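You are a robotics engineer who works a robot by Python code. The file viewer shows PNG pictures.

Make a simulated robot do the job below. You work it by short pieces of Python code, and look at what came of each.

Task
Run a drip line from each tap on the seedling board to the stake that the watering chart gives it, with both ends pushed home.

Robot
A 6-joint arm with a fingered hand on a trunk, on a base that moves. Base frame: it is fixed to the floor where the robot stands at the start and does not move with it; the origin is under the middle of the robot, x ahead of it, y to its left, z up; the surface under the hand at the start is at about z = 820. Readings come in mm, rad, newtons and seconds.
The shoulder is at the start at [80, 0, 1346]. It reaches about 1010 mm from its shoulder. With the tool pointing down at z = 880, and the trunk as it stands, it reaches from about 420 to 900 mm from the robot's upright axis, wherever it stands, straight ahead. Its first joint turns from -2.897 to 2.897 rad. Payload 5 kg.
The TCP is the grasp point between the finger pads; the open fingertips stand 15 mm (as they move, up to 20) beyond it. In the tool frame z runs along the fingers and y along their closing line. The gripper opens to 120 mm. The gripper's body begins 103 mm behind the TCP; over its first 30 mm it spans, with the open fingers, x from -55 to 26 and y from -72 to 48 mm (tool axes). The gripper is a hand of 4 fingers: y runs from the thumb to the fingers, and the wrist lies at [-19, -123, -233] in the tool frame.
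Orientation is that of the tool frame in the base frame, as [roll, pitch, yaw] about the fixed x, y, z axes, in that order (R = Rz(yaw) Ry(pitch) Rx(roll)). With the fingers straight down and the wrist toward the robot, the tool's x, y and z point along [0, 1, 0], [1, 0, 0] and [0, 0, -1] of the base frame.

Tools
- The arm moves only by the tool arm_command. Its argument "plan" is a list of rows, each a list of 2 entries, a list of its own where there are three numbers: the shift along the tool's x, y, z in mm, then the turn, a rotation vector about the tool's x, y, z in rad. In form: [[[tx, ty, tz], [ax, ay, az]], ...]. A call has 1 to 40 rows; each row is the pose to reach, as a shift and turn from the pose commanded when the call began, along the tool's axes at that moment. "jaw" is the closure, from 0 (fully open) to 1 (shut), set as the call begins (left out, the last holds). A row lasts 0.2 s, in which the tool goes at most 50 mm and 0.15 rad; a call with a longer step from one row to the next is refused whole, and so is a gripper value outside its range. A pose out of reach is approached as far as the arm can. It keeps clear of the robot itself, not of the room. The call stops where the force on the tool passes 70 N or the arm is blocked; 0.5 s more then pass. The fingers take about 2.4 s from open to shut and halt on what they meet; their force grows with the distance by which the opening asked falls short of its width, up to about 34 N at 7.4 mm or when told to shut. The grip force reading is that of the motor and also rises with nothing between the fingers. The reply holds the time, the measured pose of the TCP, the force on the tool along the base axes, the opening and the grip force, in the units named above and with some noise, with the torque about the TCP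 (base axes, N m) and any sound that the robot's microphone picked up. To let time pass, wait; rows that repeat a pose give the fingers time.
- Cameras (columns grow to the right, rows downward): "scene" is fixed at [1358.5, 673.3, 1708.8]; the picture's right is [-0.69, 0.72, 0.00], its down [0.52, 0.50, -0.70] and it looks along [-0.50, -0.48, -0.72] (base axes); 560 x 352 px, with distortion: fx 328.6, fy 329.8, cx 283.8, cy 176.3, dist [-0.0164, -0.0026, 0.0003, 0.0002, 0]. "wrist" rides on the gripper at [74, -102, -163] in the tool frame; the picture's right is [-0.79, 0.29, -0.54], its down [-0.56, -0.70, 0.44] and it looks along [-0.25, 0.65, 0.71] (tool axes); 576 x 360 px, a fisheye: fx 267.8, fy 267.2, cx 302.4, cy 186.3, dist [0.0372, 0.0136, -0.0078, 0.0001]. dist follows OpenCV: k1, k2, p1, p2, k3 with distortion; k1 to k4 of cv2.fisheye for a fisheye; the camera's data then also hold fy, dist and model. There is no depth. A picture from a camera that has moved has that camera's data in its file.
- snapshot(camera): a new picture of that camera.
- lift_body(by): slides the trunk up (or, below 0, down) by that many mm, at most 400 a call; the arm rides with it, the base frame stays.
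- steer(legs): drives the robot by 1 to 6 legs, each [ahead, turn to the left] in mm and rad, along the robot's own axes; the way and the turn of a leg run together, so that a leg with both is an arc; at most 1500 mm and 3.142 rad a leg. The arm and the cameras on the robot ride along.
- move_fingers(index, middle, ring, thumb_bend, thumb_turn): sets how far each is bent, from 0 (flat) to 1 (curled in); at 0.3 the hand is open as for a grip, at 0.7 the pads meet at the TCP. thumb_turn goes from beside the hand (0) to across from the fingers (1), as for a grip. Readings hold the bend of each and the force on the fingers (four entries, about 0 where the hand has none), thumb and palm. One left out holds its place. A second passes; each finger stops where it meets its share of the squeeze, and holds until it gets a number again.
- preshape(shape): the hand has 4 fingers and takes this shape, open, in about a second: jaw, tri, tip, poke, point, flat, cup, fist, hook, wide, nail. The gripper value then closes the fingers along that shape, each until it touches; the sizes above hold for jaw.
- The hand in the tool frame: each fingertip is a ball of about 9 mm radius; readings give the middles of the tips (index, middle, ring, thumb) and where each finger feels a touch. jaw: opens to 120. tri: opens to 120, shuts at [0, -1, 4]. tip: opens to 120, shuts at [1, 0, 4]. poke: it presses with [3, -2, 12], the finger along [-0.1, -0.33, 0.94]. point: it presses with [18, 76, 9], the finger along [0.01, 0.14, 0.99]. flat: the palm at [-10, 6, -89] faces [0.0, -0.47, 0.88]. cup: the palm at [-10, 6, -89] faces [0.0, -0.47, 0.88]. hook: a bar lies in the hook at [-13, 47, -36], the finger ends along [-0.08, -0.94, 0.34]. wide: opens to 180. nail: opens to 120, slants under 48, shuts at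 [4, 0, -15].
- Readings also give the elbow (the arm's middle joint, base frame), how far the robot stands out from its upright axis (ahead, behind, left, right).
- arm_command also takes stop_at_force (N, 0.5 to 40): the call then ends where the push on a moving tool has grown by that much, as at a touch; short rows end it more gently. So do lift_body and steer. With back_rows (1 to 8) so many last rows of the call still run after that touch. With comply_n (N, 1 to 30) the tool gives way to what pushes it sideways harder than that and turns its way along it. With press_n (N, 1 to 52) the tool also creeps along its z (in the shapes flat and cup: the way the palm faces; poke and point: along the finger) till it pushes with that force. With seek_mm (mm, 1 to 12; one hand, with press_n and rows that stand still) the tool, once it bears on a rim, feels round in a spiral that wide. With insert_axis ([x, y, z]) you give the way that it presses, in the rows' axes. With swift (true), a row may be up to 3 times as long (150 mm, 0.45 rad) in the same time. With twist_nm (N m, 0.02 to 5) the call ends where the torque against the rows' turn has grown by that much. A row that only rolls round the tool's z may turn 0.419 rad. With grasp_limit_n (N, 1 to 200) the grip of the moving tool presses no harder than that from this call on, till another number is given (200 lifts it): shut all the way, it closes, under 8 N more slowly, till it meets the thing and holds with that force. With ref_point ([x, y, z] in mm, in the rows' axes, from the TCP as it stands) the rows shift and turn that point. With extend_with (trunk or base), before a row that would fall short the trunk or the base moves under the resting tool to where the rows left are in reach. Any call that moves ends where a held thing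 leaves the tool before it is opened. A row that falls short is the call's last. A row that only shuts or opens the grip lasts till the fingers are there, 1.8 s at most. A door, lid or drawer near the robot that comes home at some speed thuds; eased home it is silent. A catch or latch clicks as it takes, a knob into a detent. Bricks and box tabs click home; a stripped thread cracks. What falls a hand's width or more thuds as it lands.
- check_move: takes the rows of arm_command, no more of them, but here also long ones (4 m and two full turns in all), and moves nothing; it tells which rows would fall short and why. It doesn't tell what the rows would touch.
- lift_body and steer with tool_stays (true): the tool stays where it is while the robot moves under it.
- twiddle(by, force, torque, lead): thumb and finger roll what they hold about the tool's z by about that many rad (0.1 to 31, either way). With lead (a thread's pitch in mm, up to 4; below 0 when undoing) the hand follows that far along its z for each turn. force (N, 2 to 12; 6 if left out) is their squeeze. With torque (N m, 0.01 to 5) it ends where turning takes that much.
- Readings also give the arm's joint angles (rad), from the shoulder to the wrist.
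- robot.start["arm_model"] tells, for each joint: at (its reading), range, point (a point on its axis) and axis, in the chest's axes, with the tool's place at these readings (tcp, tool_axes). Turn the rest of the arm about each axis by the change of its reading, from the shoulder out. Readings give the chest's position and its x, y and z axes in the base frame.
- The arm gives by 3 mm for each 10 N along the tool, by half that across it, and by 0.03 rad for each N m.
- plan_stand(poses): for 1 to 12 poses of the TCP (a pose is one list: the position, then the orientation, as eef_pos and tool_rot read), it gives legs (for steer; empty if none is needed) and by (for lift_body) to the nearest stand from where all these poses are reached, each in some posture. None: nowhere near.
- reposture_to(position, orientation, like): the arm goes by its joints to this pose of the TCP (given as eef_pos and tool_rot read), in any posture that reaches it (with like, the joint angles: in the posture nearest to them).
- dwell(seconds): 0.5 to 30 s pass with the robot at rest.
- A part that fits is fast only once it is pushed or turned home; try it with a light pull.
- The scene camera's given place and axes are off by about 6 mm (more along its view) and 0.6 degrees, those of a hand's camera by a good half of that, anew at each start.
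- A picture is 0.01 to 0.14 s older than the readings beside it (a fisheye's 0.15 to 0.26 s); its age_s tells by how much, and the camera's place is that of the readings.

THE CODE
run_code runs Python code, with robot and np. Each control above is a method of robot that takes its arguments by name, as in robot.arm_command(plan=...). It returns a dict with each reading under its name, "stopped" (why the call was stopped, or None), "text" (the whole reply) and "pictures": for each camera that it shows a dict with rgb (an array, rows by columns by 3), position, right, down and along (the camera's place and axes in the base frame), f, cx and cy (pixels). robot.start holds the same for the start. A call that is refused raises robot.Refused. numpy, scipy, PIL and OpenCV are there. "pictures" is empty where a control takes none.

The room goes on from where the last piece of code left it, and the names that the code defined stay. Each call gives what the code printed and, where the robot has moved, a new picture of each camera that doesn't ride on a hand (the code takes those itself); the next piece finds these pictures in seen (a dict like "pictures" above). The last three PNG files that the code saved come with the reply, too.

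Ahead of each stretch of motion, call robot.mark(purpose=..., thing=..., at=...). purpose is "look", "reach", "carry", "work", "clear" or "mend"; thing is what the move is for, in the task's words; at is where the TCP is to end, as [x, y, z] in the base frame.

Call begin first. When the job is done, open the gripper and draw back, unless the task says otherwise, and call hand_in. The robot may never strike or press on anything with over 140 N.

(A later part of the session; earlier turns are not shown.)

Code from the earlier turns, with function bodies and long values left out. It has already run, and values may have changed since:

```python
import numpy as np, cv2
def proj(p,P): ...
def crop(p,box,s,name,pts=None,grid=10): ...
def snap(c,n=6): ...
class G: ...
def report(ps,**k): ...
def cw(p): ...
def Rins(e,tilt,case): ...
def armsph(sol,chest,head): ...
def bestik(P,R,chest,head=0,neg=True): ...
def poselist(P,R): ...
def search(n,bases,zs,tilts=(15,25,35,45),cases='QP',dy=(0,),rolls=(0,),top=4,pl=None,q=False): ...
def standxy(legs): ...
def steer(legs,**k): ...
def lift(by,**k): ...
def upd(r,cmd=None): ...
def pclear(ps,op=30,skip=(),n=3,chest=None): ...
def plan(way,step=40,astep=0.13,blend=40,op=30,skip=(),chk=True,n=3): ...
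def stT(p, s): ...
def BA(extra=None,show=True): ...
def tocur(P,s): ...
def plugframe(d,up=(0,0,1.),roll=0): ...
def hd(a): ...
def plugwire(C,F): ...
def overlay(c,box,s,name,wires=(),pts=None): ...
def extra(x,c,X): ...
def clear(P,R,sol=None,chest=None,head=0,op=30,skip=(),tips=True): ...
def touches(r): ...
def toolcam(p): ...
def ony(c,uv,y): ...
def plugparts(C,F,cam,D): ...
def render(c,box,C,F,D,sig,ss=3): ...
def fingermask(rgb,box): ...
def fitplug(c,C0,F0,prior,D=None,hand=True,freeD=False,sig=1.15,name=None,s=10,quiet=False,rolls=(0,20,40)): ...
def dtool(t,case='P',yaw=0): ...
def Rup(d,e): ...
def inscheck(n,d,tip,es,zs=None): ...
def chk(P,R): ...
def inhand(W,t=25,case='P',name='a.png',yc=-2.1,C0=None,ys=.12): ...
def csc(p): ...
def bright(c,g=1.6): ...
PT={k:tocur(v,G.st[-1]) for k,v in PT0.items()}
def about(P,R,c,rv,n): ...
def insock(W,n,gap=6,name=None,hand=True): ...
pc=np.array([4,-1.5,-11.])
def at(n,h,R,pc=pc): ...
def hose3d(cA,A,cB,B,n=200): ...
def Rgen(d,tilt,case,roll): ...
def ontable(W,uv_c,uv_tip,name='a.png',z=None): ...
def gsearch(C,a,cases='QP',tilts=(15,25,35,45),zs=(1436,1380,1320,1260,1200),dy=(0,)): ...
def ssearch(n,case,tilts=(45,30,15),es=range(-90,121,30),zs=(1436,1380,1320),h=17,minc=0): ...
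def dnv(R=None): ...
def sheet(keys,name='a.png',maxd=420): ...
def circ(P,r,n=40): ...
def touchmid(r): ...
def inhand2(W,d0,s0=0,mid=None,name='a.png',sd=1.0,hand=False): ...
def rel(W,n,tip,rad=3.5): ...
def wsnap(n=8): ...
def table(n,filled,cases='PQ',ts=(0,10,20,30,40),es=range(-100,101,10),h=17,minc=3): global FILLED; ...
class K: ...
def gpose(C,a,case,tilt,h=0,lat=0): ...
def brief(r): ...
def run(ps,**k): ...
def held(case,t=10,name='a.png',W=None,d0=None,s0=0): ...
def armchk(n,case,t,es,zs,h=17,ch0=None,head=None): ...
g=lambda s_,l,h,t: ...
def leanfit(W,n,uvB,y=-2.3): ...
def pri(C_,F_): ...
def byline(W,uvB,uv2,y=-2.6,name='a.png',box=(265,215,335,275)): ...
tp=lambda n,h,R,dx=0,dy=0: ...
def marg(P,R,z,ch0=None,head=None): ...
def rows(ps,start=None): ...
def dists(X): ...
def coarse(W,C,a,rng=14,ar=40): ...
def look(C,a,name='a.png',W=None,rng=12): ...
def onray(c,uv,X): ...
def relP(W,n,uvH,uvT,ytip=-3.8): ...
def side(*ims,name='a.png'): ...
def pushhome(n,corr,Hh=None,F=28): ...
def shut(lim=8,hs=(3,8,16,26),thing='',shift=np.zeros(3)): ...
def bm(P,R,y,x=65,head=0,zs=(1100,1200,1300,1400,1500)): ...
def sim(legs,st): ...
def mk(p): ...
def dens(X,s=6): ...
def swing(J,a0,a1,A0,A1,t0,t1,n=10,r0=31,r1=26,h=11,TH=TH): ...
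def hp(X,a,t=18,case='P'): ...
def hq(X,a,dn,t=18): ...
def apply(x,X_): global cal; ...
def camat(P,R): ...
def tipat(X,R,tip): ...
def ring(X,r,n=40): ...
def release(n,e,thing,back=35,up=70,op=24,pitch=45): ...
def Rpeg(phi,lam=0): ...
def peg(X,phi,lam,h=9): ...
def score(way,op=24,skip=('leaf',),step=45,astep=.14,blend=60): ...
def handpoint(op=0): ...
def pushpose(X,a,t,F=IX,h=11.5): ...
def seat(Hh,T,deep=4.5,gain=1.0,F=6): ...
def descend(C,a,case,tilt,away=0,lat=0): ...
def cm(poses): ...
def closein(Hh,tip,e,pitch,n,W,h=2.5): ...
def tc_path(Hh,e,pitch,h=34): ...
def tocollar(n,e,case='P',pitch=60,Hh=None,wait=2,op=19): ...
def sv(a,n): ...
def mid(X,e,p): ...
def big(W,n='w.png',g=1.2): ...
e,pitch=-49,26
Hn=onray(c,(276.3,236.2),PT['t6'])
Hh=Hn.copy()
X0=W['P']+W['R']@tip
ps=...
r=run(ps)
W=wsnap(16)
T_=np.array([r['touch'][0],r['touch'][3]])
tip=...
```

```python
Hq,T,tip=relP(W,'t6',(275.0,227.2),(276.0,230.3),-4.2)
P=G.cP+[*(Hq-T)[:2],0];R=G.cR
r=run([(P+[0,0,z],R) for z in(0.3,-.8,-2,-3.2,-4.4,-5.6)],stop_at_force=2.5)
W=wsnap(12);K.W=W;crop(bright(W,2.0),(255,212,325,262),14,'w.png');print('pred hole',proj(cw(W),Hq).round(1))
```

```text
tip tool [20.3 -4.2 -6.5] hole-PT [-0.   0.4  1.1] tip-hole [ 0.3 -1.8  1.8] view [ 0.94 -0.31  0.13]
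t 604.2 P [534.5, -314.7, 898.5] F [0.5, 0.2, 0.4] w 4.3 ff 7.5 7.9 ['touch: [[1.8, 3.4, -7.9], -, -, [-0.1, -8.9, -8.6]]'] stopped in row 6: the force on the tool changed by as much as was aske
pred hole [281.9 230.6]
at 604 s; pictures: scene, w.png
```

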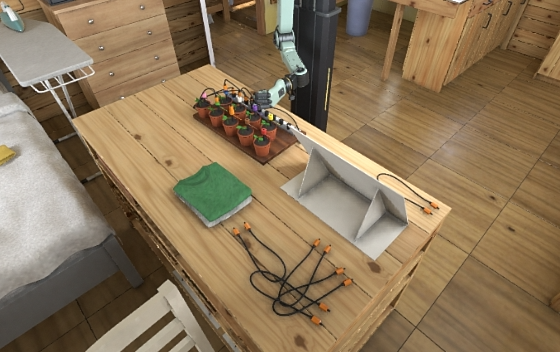

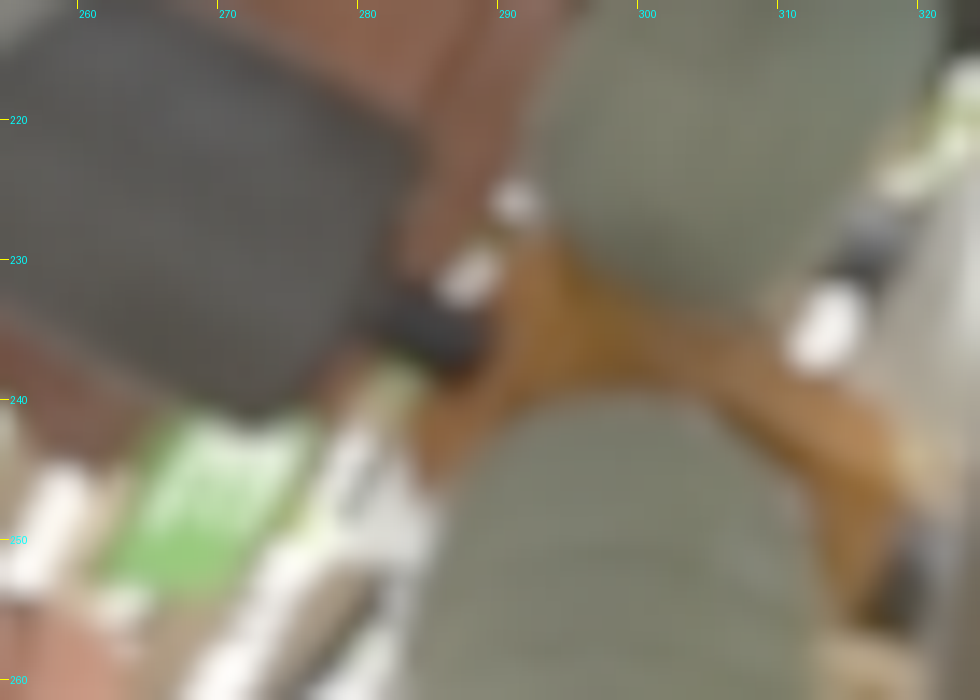

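```python
G.cP=G.P.copy()
r=run([(G.cP,G.cR)]*5,press_n=6,insert_axis=dnv())
W=wsnap(12);K.W=W;crop(bright(W,2.0),(255,212,325,262),14,'w.png');print('pred hole',proj(cw(W),Hq).round(1))
T_=np.array([r['touch'][0],r['touch'][3]])
C_,d_,tip=inhand2(W,dtool(0,'P'),0,T_.mean(0)+[0,0,1.5],'a.png',sd=1.5,hand=True);print('world d',(W['R']@d_).round(2),'C-hole',(W['P']+W['R']@C_-Hq).round(1))
```

```text
t 605.6 P [534.1, -315.7, 897.4] F [0.2, -1.0, 6.7] w 3.6 ff 9.2 9.2 ['mean force: [0.47, -0.24, 4.02]', 'touch: [[1.1, 4.3, -7.7], -, -, [0.4, -9.1, -9.1]]'] 
pred hole [280.5 232.5]
cost 0.102 C [ 0.28 -0.06 -3.15] d [ 0.91 -0.3  -0.27] tilt -16.7 yaw -17.7 tip [18.98 -6.31 -8.77] pinch along 2.2 off [-1.51 -1.68 -3.16]
world d [-0.49  0.1  -0.86] C-hole [ 8.5 -2.4 16. ]
at 606 s; pictures: scene, w.png, a.png
```

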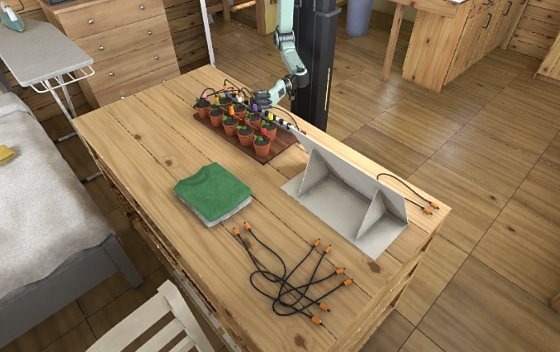

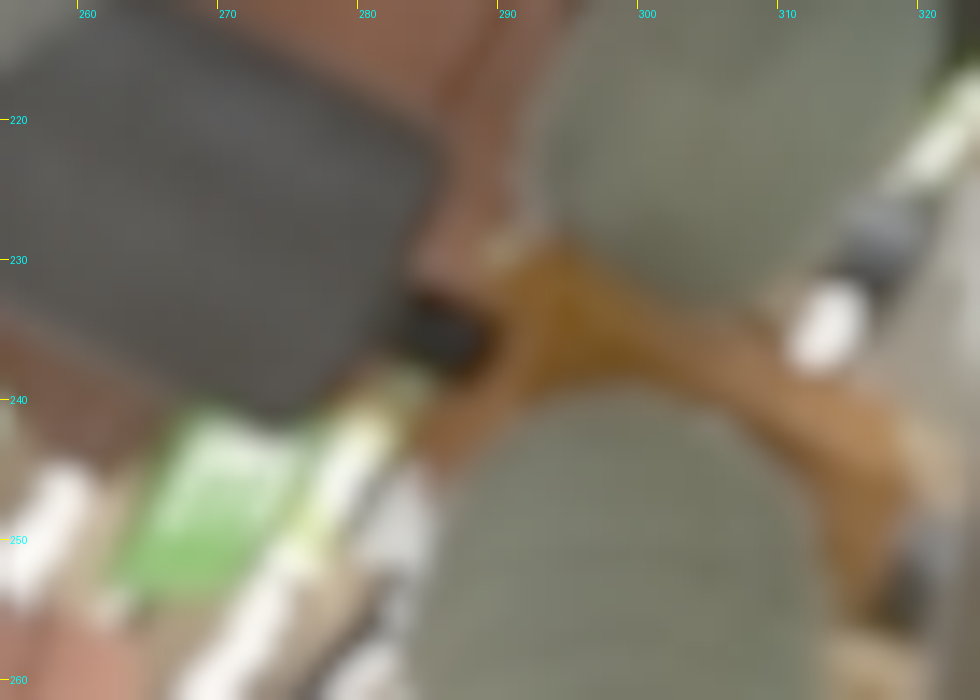

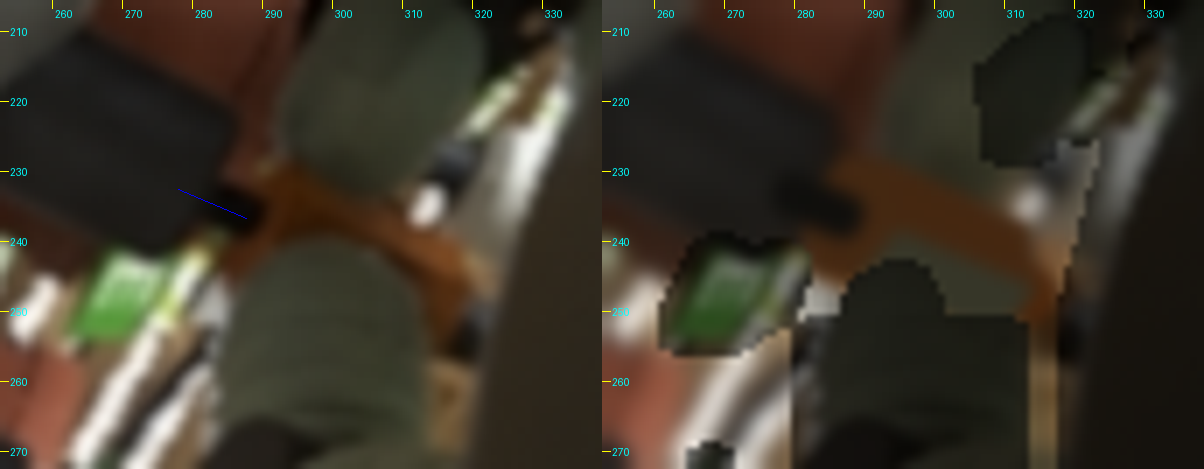

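```python
m=T_.mean(0);Xm=W['P']+W['R']@m;v=Xm-Hh;print('touch mid - hole',v.round(1),'along e %.1f across %.1f'%(v@hd(e),v@hd(e+90)))
overlay(cw(bright(W,2.0)),(255,212,330,267),13,'a.png',[plugwire(Hh+[0,0,17.2],plugframe([0,0,-1.],up=(1,0,0)))])
S=snap('scene',30);overlay(csc(bright(S,1.3)),(235,85,275,120),24,'s.png',[plugwire(Hh+[0,0,17.2],plugframe([0,0,-1.],up=(1,0,0)))]);pass
```

```text
touch mid - hole [ 3.2  0.6 16.6] along e 1.6 across 2.8
at 606 s; pictures: a.png, s.png
```

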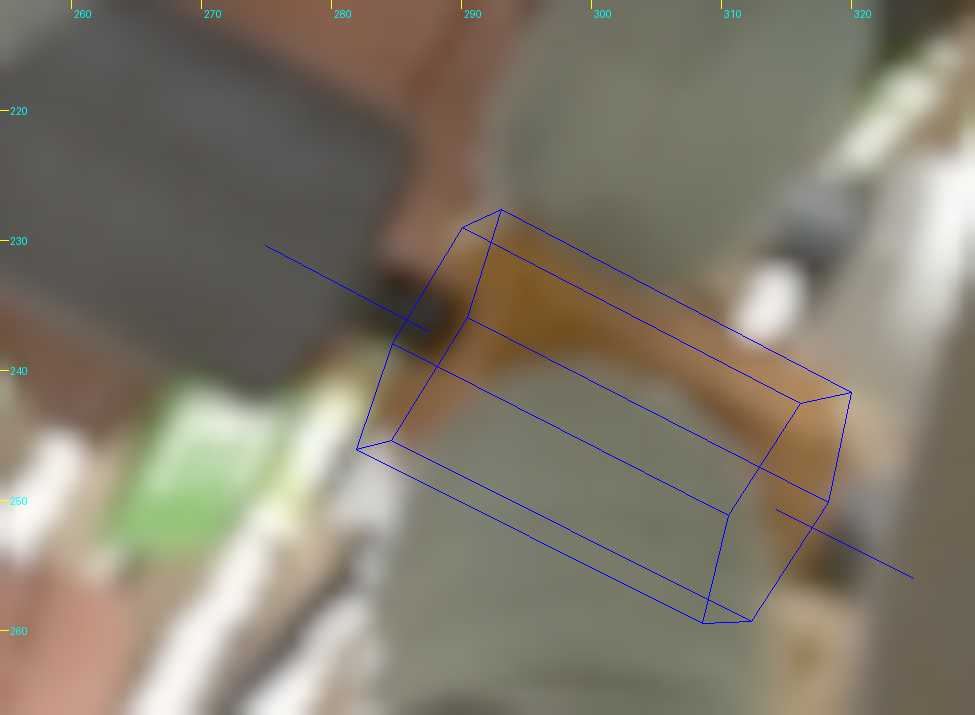

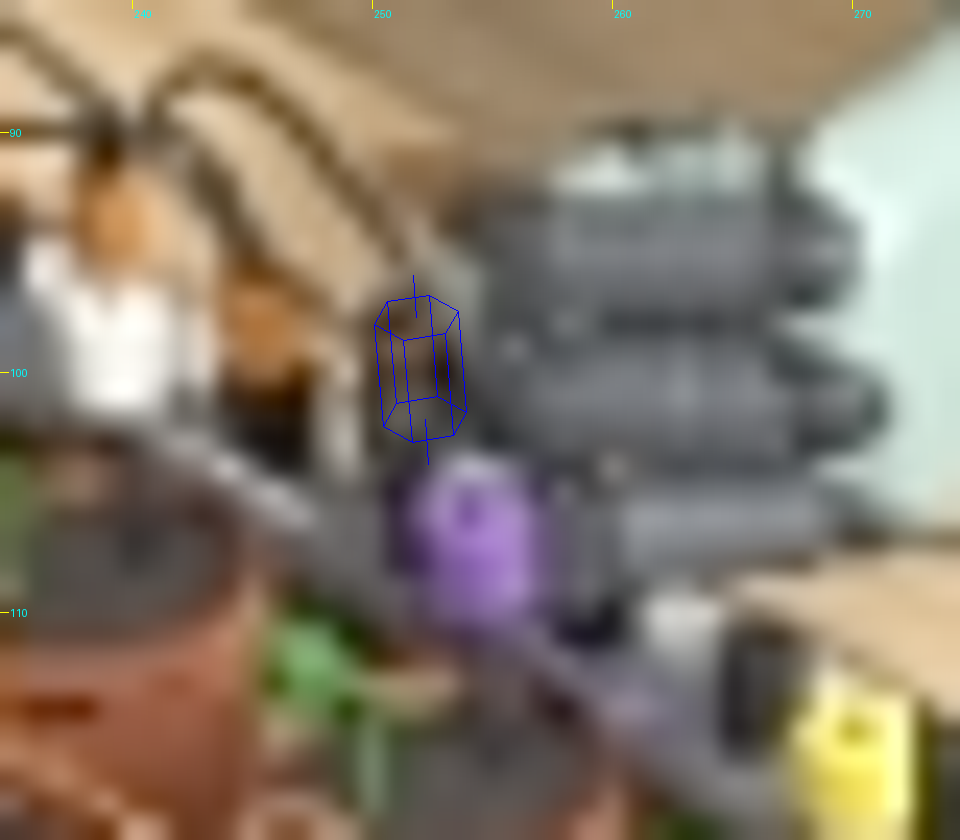

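```python
big(W,g=1.5);crop(csc(bright(S,1.2)),(225,70,335,160),10,'s.png')
```

```text
at 606 s; pictures: w.png, s.png
```

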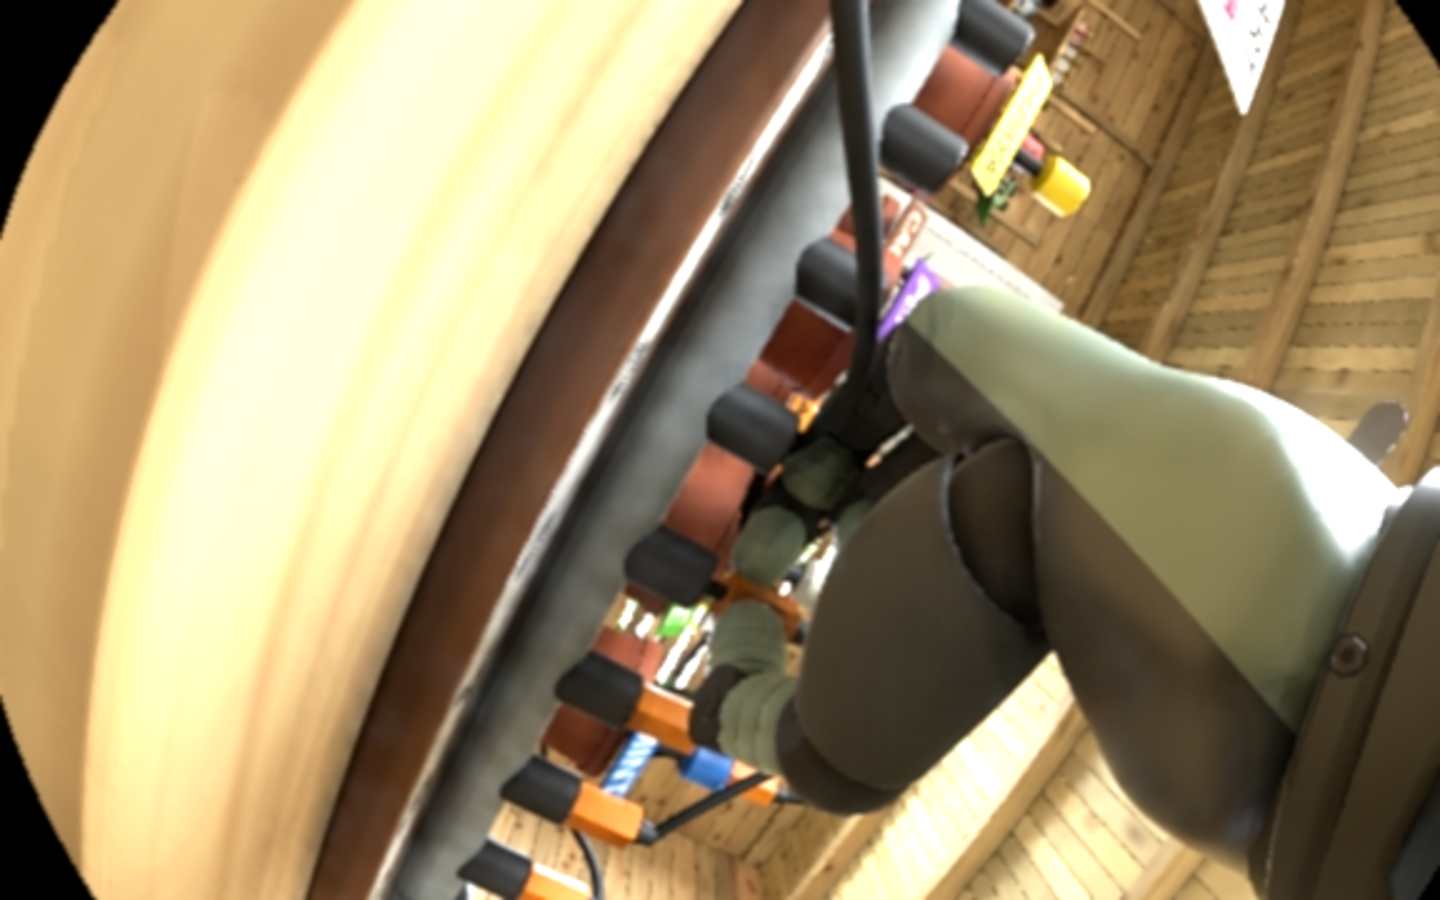

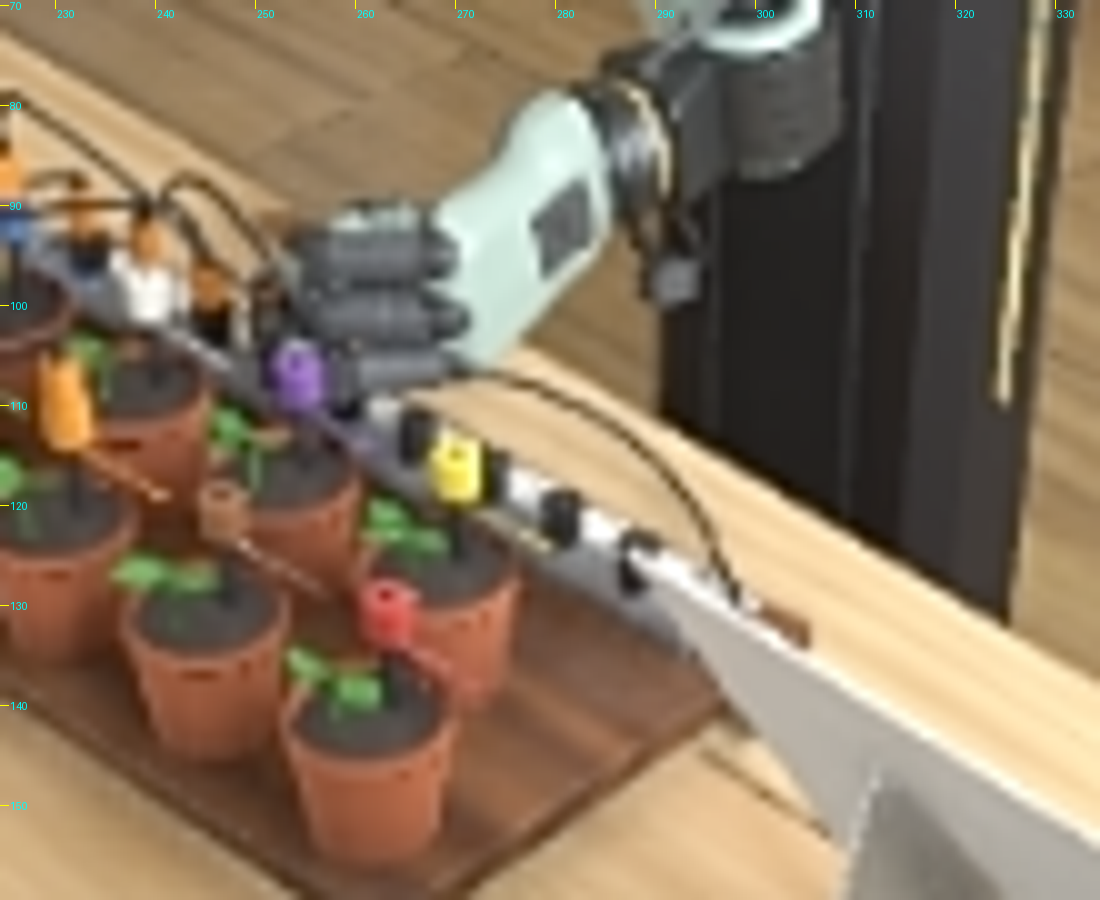

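```python
P=G.cP.copy();R=G.cR
r=run([(P+[-.8,0,0],R),(P+[-1.6,0,0],R),(P+[-2,0,0],R),(P+[-2,0,0],R)],press_n=8,insert_axis=dnv())
W=wsnap(10);overlay(cw(bright(W,2.0)),(255,212,330,267),13,'a.png',[plugwire(Hh+[0,0,17.2],plugframe([0,0,-1.],up=(1,0,0)))])
T_=np.array([r['touch'][0],r['touch'][3]]);print((W['P']+W['R']@T_.mean(0)-Hh).round(1))
G.cP=G.P.copy()
for e_,p_ in((-57,58),(-57,54),(-60,58)):
    ps=tc_path(Hh,e_,p_,32);print(e_,p_,report(ps),cm(ps+[(ps[-1][0]-[0,0,20],ps[-1][1])]));pclear(ps,19,('leaf','t6'))
```

```text
t 606.6 P [534.4, -315.9, 895.6] F [2.0, -0.6, 6.4] w 3.4 ff 9.9 8.9 ['touch: [[2.1, 3.4, -8.4], -, -, [1.2, -8.7, -8.8]]'] 
[ 1.7  1.4 14.6]
rows 7 margin 0.28 maxdq 0.15 elbow zmin 987 qend [-0.59 -0.22  0.    2.29 -0.45 -1.36 -0.26]
-57 58 True ok
  clear [(-5.4, 'h_C', 'hand', 6), (8.8, 'labels', 'hand', 0), (14.5, 't5', 'hand', 0)]
rows 6 margin 0.29 maxdq 0.16 elbow zmin 987 qend [-0.64 -0.23  0.    2.27 -0.54 -1.35 -0.24]
-57 54 True ok
  clear [(-4.0, 'h_C', 'hand', 5), (8.9, 'labels', 'hand', 0), (15.1, 't5', 'hand', 0)]
rows 7 margin 0.29 maxdq 0.14 elbow zmin 986 qend [-0.61 -0.21  0.    2.28 -0.49 -1.39 -0.2 ]
-60 58 True ok
  clear [(-7.2, 'h_C', 'hand', 6), (8.6, 'labels', 'hand', 0), (13.9, 'white', 'hand', 6)]
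at 607 s; pictures: scene, a.png
```

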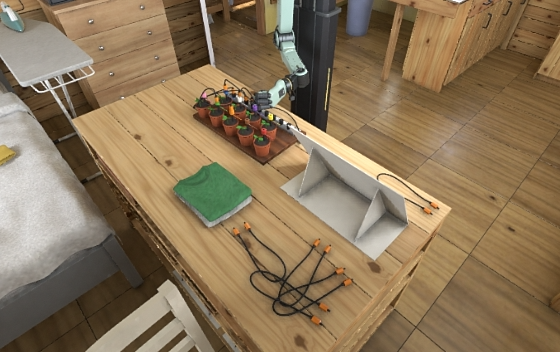

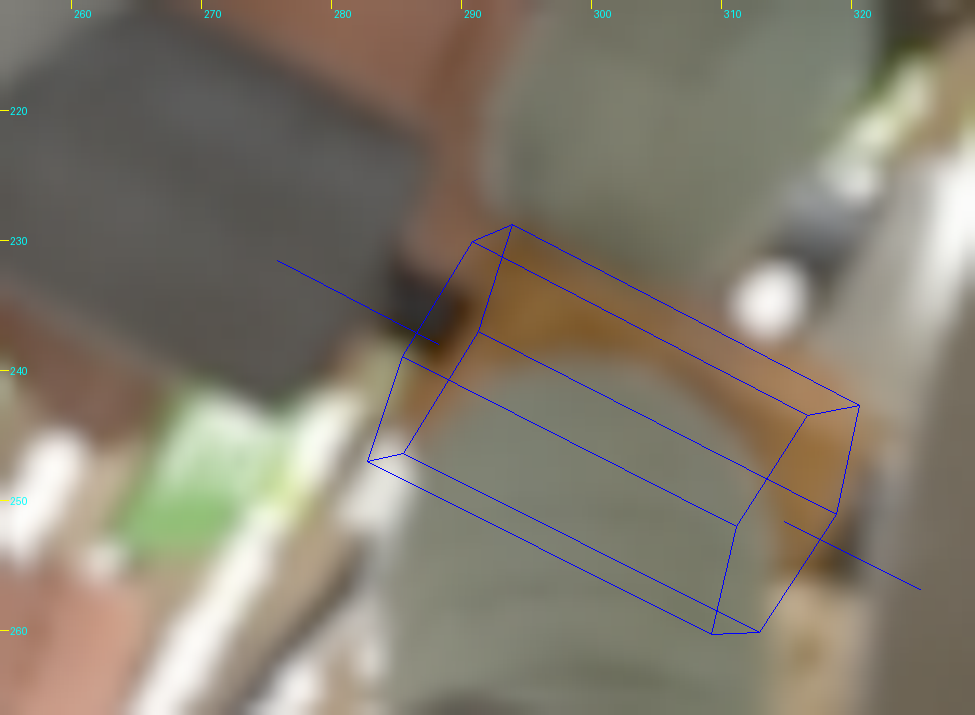

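```python
tc_path.__defaults__=(32,)
e=-56
robot.mark(purpose='work',thing='push the plug home in tap 6',at=tc_path(Hh,e,57)[-1][0].round().tolist())
err=tocollar('t6',e,pitch=57,Hh=Hh,op=19);big(K.W,g=1.4);print('fwd %.1f side %.1f'%(err@hd(e),err@hd(e+90)))
```

```text
rows 10 margin 0.28 maxdq 0.15 elbow zmin 987 qend [-0.6  -0.23  0.    2.29 -0.45 -1.35 -0.28]
  clear [(-4.1, 'h_C', 'hand', 8), (7.2, 't4', 'hand', 0), (7.5, 'labels', 'hand', 0)]
t 610.2 P [530.2, -319.6, 904.2] F [-0.2, 0.5, -0.4] w 20.2 ff 0.0 0.0 [] 
pc-hole [-1.   0.2 28.2]
fwd -0.7 side -0.7
at 610 s; pictures: scene, a.png, w.png
```

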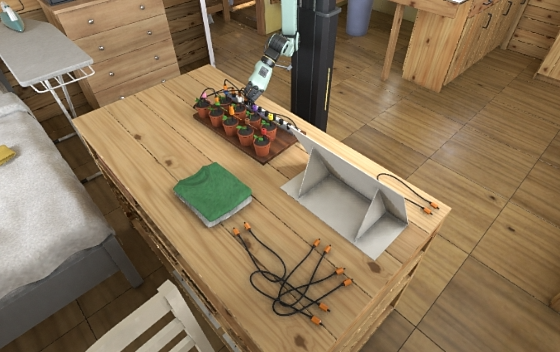

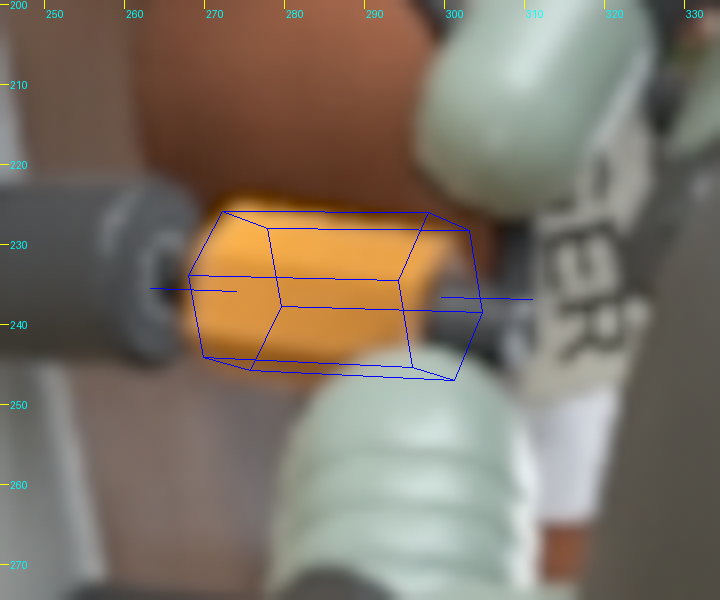

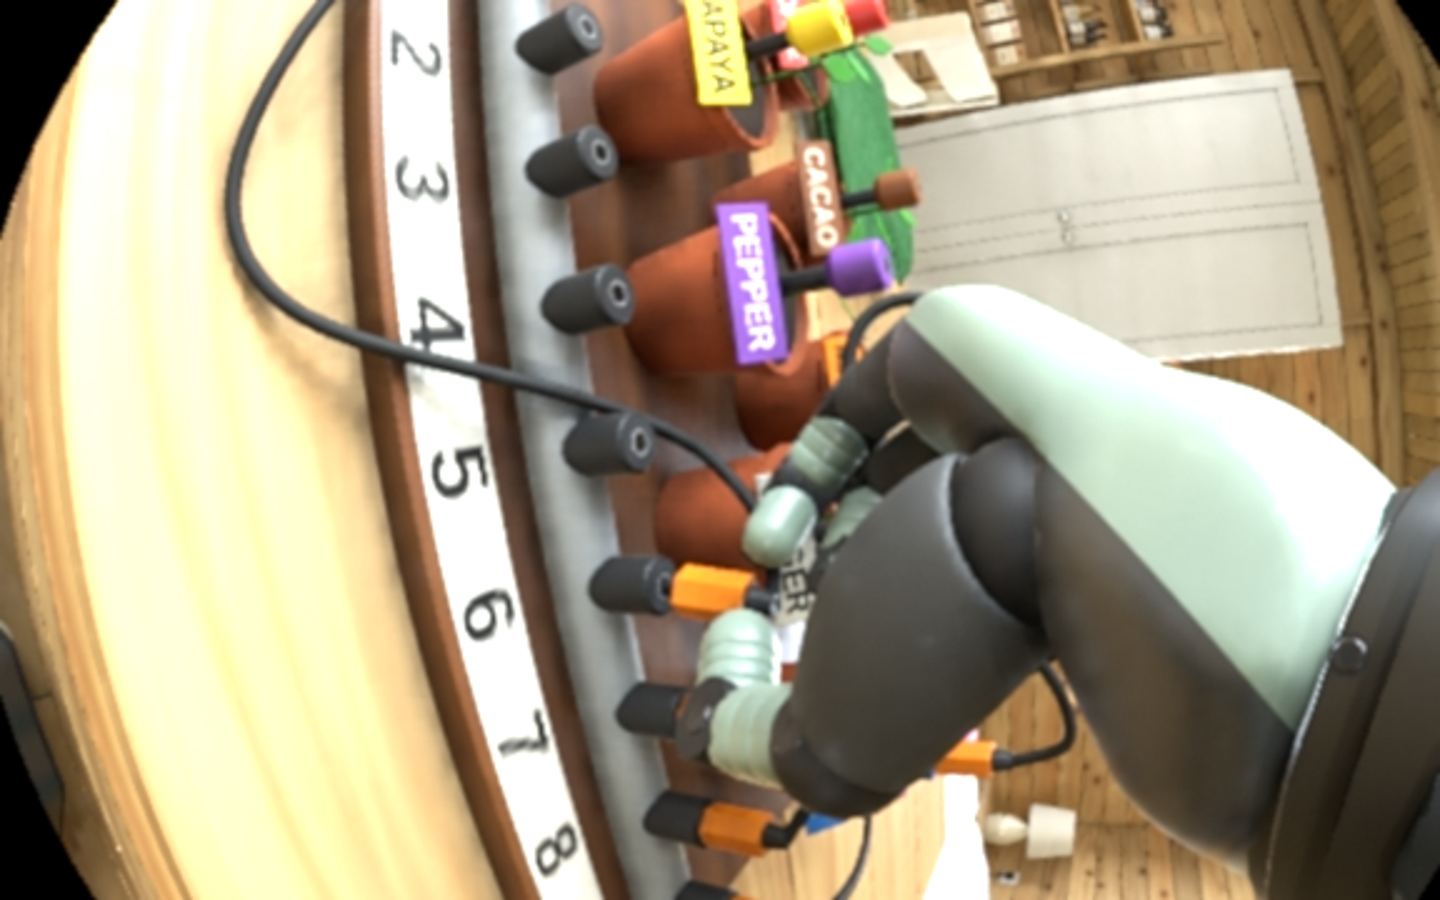

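```python
def neck(Hh,e,err,h=31,fw=1.8):
    corr=np.r_[-err[:2],h-err[2]]+fw*hd(e);P=G.cP+corr;R=G.cR
    r=run([(P,R)]*2,jaw=1,grasp_limit_n=30);W=wsnap(6);K.W=W;e_=W['P']+W['R']@pc-Hh
    T=[t for t in r.get('touch',[]) if t]
    print('pc-hole',e_.round(1),'fwd offs',[round((t[0]-4)*-.85+(t[2]+11)*.53,1) for t in T],'touch h',[round((W['P']+W['R']@np.array(t)-Hh)[2],1) for t in T],'Ffwd %.1f side %.1f'%(np.array(r['ft_force'])@hd(e),np.array(r['ft_force'])@hd(e+90)))
    overlay(cw(bright(W,1.4)),(245,200,335,275),8,'a.png',[plugwire(Hh+[0,0,17.2],plugframe([0,0,-1.],up=(1,0,0)))]);return r
r=neck(Hh,e,err)
```

```text
t 611.1 P [531.9, -320.9, 906.3] F [0.4, 0.5, 0.5] w 6.2 ff 0.6 1.1 ['touch: [[5.0, 1.8, -10.1], -, -, [3.0, -11.9, -11.0]]'] 
pc-hole [ 0.  -2.6 32.3] fwd offs [-0.4, 0.8] touch h [np.float64(31.0), np.float64(32.9)] Ffwd -0.2 side 0.6
at 611 s; pictures: scene, a.png
```

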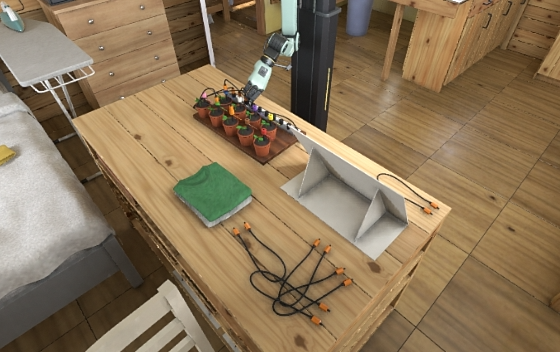

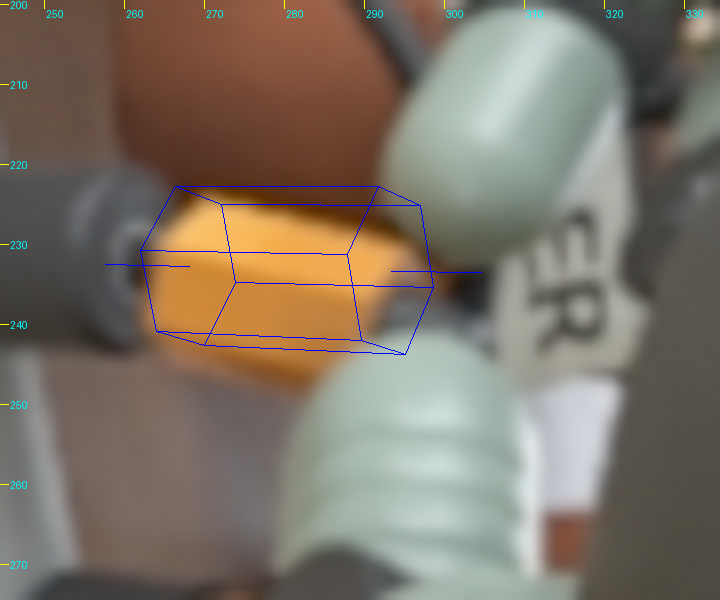

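```python
def state(Hh,e,r):
    W=wsnap(6);K.W=W;e_=W['P']+W['R']@pc-Hh;T=[t for t in r.get('touch',[]) if t]
    print('pc-hole fwd %.1f side %.1f h %.1f'%(e_@hd(e),e_@hd(e+90),e_[2]),'fwd offs',[round((t[0]-4)*-.85+(t[2]+11)*.53,1) for t in T],'touch (fwd,side,h)',[np.round([(v:=W['P']+W['R']@np.array(t)-Hh)@hd(e),v@hd(e+90),v[2]],1).tolist() for t in T],'Ffwd %.1f side %.1f'%(np.array(r['ft_force'])@hd(e),np.array(r['ft_force'])@hd(e+90)))
    overlay(cw(bright(W,1.4)),(245,200,335,275),8,'a.png',[plugwire(Hh+[0,0,17.2],plugframe([0,0,-1.],up=(1,0,0)))])
P=G.cP.copy();R=G.cR
r=run([(P+2.5*hd(e+90)+[0,0,-.5],R),(P+4.5*hd(e+90)+[0,0,-1],R),(P+4.5*hd(e+90)+[0,0,-1],R)]);state(Hh,e,r)
```

```text
t 612.2 P [535.5, -319.0, 907.0] F [-0.1, -0.4, 4.8] w 3.4 ff 8.4 9.0 ['touch: [[5.2, 1.8, -6.9], -, -, [3.5, -12.5, -5.7]]'] 
pc-hole fwd 2.1 side 3.5 h 32.2 fwd offs [1.2, 3.2] touch (fwd,side,h) [[3.4, 6.8, 28.1], [5.5, -7.4, 28.1]] Ffwd 0.3 side -0.3
at 612 s; pictures: scene, a.png
```

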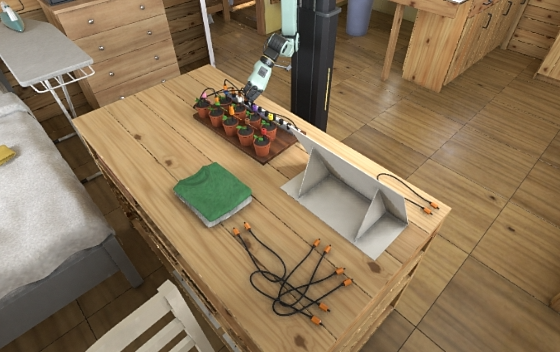

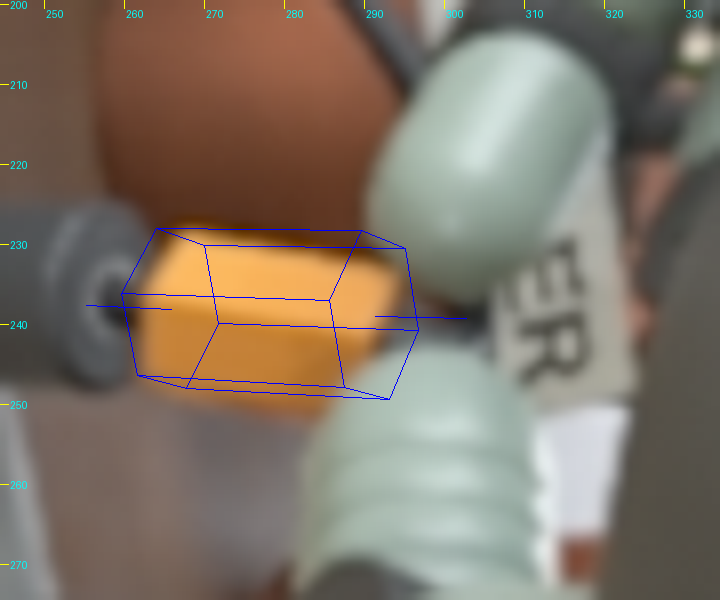

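```python
P=G.cP.copy();R=G.cR
r=run([(P-1.8*hd(e),R),(P-3.5*hd(e),R),(P-3.5*hd(e),R)]);state(Hh,e,r)
```

```text
t 613.4 P [532.4, -315.3, 906.1] F [0.4, 0.4, 3.9] w 1.7 ff 16.3 17.9 ['touch: [[3.0, 1.6, -6.0], -, -, [2.1, -11.8, -6.2]]'] 
pc-hole fwd -2.5 side 3.7 h 33.2 fwd offs [3.5, 4.2] touch (fwd,side,h) [[1.1, 6.8, 29.6], [1.8, -6.6, 30.3]] Ffwd -0.1 side 0.6
at 613 s; pictures: scene, a.png
```

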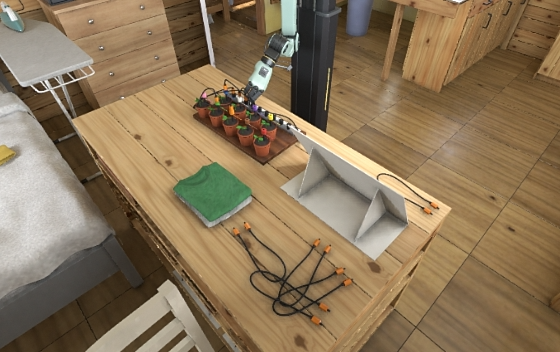

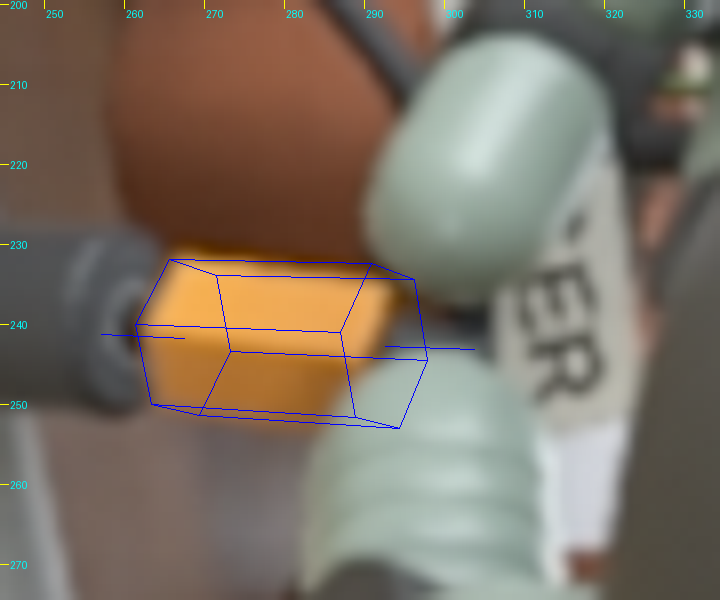

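```python
P=G.cP.copy();R=G.cR
r=run([(P+[0,0,1],R),(P+2.5*hd(e)+[0,0,1],R),(P+5.2*hd(e)-.7*hd(e+90)+[0,0,.5],R),(P+5.2*hd(e)-.7*hd(e+90),R)],jaw=1-14/120);state(Hh,e,r);print(r['fingertips'])
```

```text
t 615.1 P [535.9, -319.7, 905.0] F [0.1, 0.8, 0.4] w 15.1 ff 0.1 0.0 [] 
pc-hole fwd 3.2 side 3.2 h 32.0 fwd offs [] touch (fwd,side,h) [] Ffwd -0.6 side 0.5
[[4.3, 16.5, -15.1], [-10.9, -3.7, -56.0], [-32.6, -8.6, -65.6], [3.0, -16.3, -15.5]]
at 615 s; pictures: scene, a.png
```

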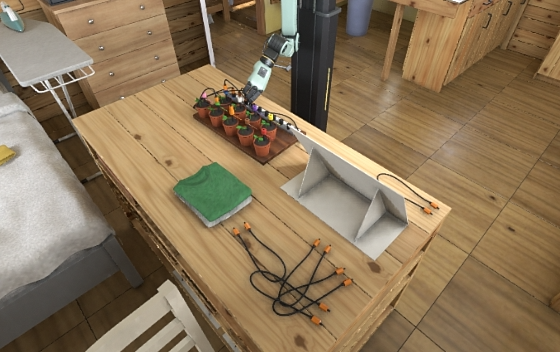

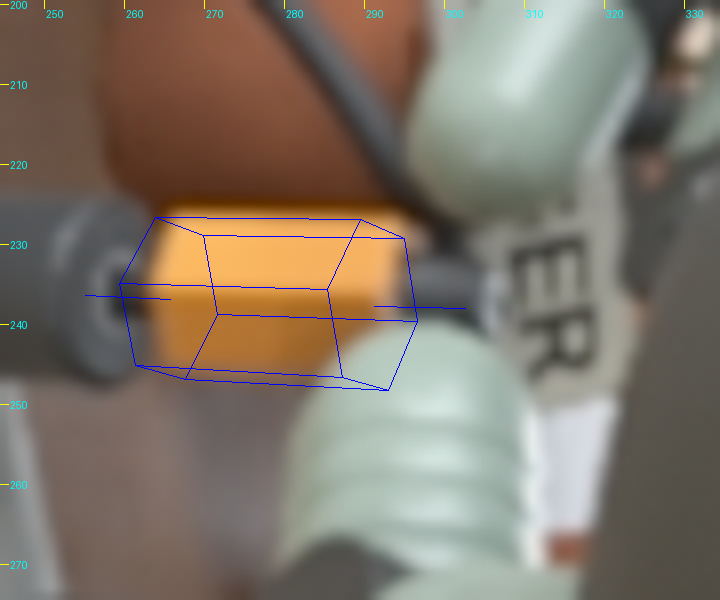

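```python
P=G.cP-.8*hd(e+90)+[0,0,-.5];R=G.cR
r=run([(P,R)]*3,jaw=1,grasp_limit_n=24);state(Hh,e,r);print(r['fingertips'])
```

```text
t 617.1 P [534.9, -320.3, 904.7] F [0.2, 1.3, 0.9] w 5.7 ff 7.5 9.1 ['mean force: [-0.64, 0.84, 0.55]', 'touch: [[2.8, 5.3, -6.9], -, -, [2.1, -9.2, -7.3]]'] 
pc-hole fwd 1.0 side 1.8 h 30.9 fwd offs [3.2, 3.6] touch (fwd,side,h) [[4.2, 8.6, 28.1], [4.6, -5.9, 28.9]] Ffwd -1.0 side 0.9
[[4.7, 12.1, -14.0], [-10.6, -4.2, -65.1], [-33.0, -7.1, -72.9], [3.0, -15.2, -16.0]]
at 617 s; pictures: scene, a.png
```

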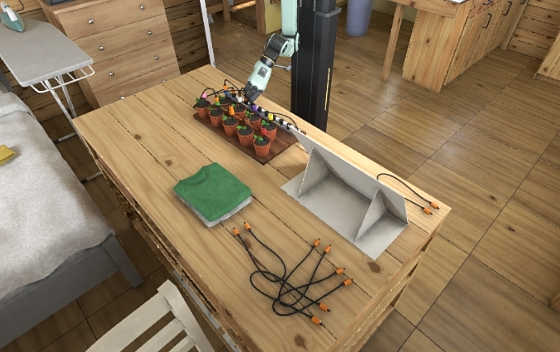

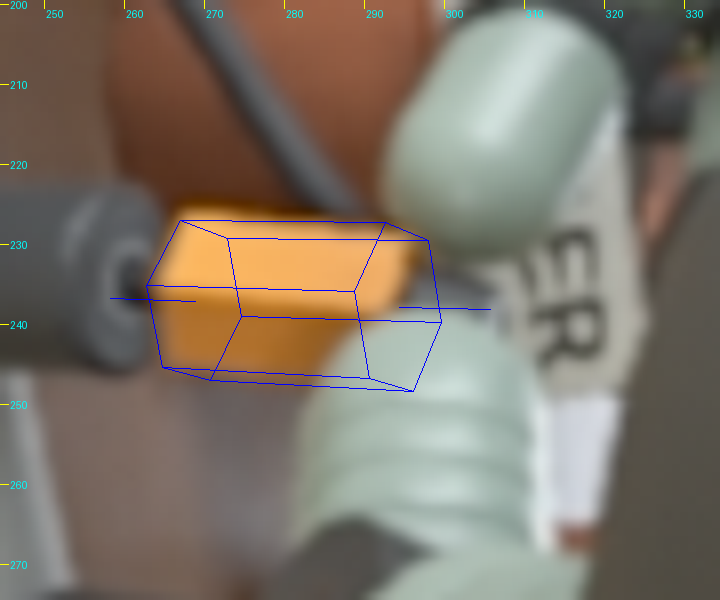

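```python
cp=np.array([2.45,-2,-7.1]);X=G.cP+G.cR@cp
for e_,p_ in((-56,64),(-56,70),(-56,76),(-52,72)):
    R=Rins(e_,p_,'P');P=X-R@cp;s=bestik(P-[0,0,7],R,G.chest,G.head)
    print(e_,p_,round(s[1],2),s[0].round(2),clear(P-[0,0,7],R,s,G.chest,G.head,6,('leaf','t6'))[:4],cm([(P,R),(P-[0,0,20],R)])[:60])
```

```text
-56 64 0.28 [-0.48 -0.21  0.    2.29 -0.28 -1.36 -0.32] [(-8.2, 'h_C', 'hand'), (3.0, 'white', 'hand'), (14.8, 'labels', 'hand'), (20.7, 't7', 'hand')] ok
-56 70 0.27 [-0.4  -0.19  0.    2.3  -0.15 -1.4  -0.35] [(-7.8, 'h_C', 'hand'), (-0.7, 'white', 'hand'), (14.9, 'labels', 'hand'), (19.7, 't7', 'hand')] ok
-56 76 0.27 [-0.32 -0.17  0.    2.29 -0.01 -1.44 -0.37] [(-5.1, 'h_C', 'hand'), (-4.1, 'white', 'hand'), (14.8, 'labels', 'hand'), (17.9, 'h_D', 'hand')] ok
-52 72 0.27 [-0.34 -0.19  0.    2.3  -0.03 -1.41 -0.45] [(-8.0, 'h_C', 'hand'), (-1.6, 'white', 'hand'), (15.9, 'labels', 'hand'), (17.6, 't7', 'hand')] ok
at 617 s; pictures: scene
```

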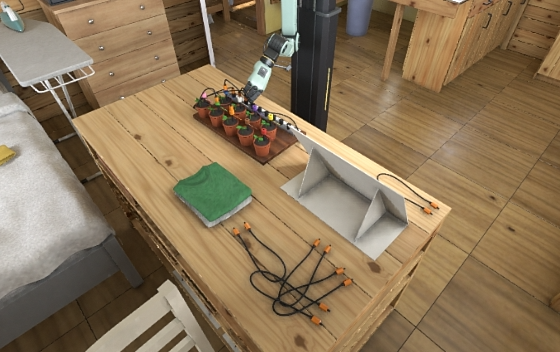

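```python
R=Rins(e,63,'P');P=X-R@cp-.5*hd(e)
r=run([(P,R)]*3,press_n=12,insert_axis=list(G.cR.T@np.array([0,0,-1.])),grasp_limit_n=24);state(Hh,e,r);print(r['fingertips'],'snap' in r['text'])
```

```text
t 618.2 P [533.5, -320.5, 903.2] F [2.4, -0.7, 10.3] w 5.7 ff 17.4 18.0 ['mean force: [1.97, -1.41, 10.97]', 'touch: [[2.5, 6.1, -7.8], -, -, [2.0, -9.0, -8.0]]'] 
pc-hole fwd 2.6 side 2.9 h 29.7 fwd offs [3.0, 3.3] touch (fwd,side,h) [[5.4, 10.6, 27.6], [5.8, -4.5, 27.9]] Ffwd 1.9 side 1.6
[[6.0, 11.9, -13.3], [-11.2, -3.0, -67.9], [-33.5, -6.0, -75.7], [1.9, -14.7, -16.6]] False
at 618 s; pictures: scene, a.png
```

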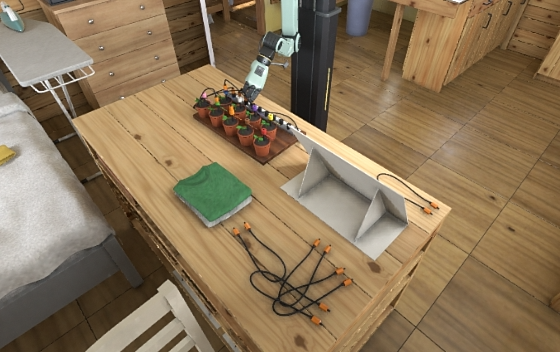

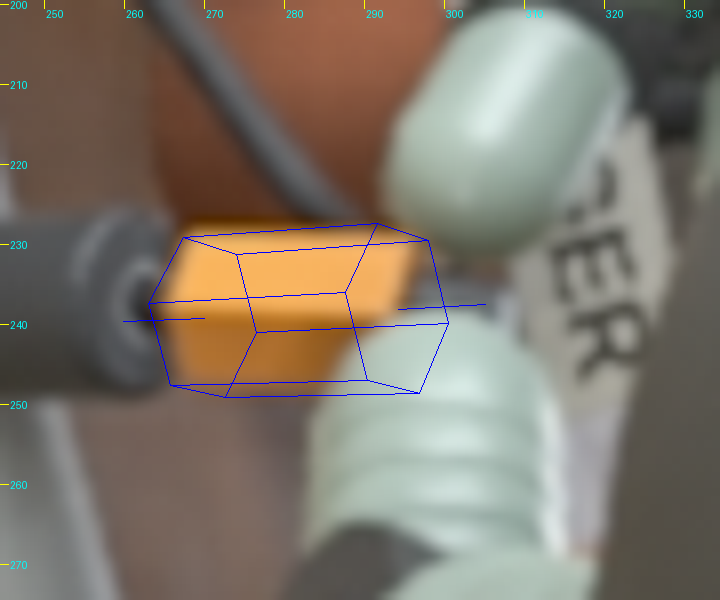

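```python
P=G.cP.copy();R=G.cR;v=-3.6*hd(e)-1.8*hd(e+90)
r=run([(P+v*.5,R),(P+v,R),(P+v,R)],press_n=13,insert_axis=dnv());state(Hh,e,r);print('snap' in r['text'])
```

```text
t 619.1 P [530.4, -314.7, 901.0] F [0.0, 1.3, 7.8] w 4.2 ff 22.5 25.0 ['touch: [[2.7, 5.9, -6.3], -, -, [0.2, -8.9, -7.6]]'] 
pc-hole fwd -2.2 side 1.9 h 27.8 fwd offs [3.6, 5.0] touch (fwd,side,h) [[1.1, 9.3, 24.2], [2.8, -5.5, 26.5]] Ffwd -1.1 side 0.7
False
at 619 s; pictures: scene, a.png
```

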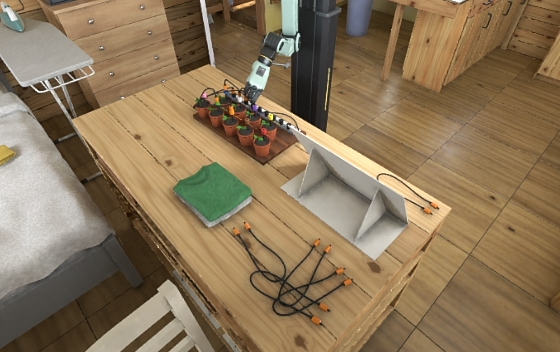

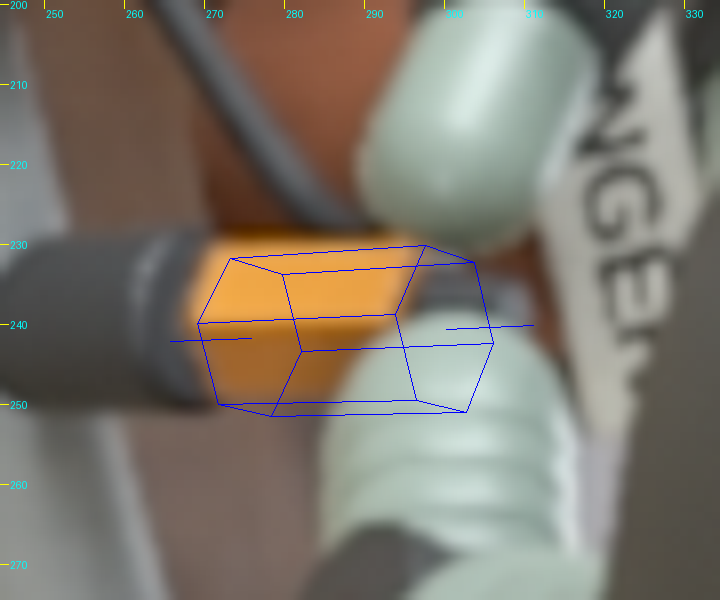

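```python
P=G.cP+.8*hd(e)-.5*hd(e+90);R=G.cR
r=run([(P,R)]*7,press_n=26,insert_axis=dnv());state(Hh,e,r);print('snap' in r['text'],r['text'][-300:])
```

```text
t 620.7 P [529.6, -315.9, 896.1] F [-0.6, 2.2, 25.9] w 6.5 ff 29.1 32.2 ['mean force: [-1.07, 1.92, 21.8]', 'touch: [[1.1, 6.6, -8.1], -, -, [0.2, -7.6, -8.1]]', 'heard: snap'] 
pc-hole fwd -2.4 side 1.1 h 22.0 fwd offs [4.0, 4.8] touch (fwd,side,h) [[1.5, 9.2, 20.9], [2.3, -5.0, 21.1]] Ffwd -2.2 side 0.7
True ool's z of: [1.745, -1.222]
trunk travel left (down, up): [-672.0, 168.0]
robot x, y, heading: [68.4, -442.7, -0.016]
stands out: [504.0, 296.0, 338.0, 338.0]
chest position: [66.3, -439.3, 1392.9]
chest axes: [[0.9999, -0.0146, 0.0018], [0.0146, 0.9999, 0.0001], [-0.0018, -0.0001, 1.0]]
heard: snap
at 621 s; pictures: scene, a.png
```

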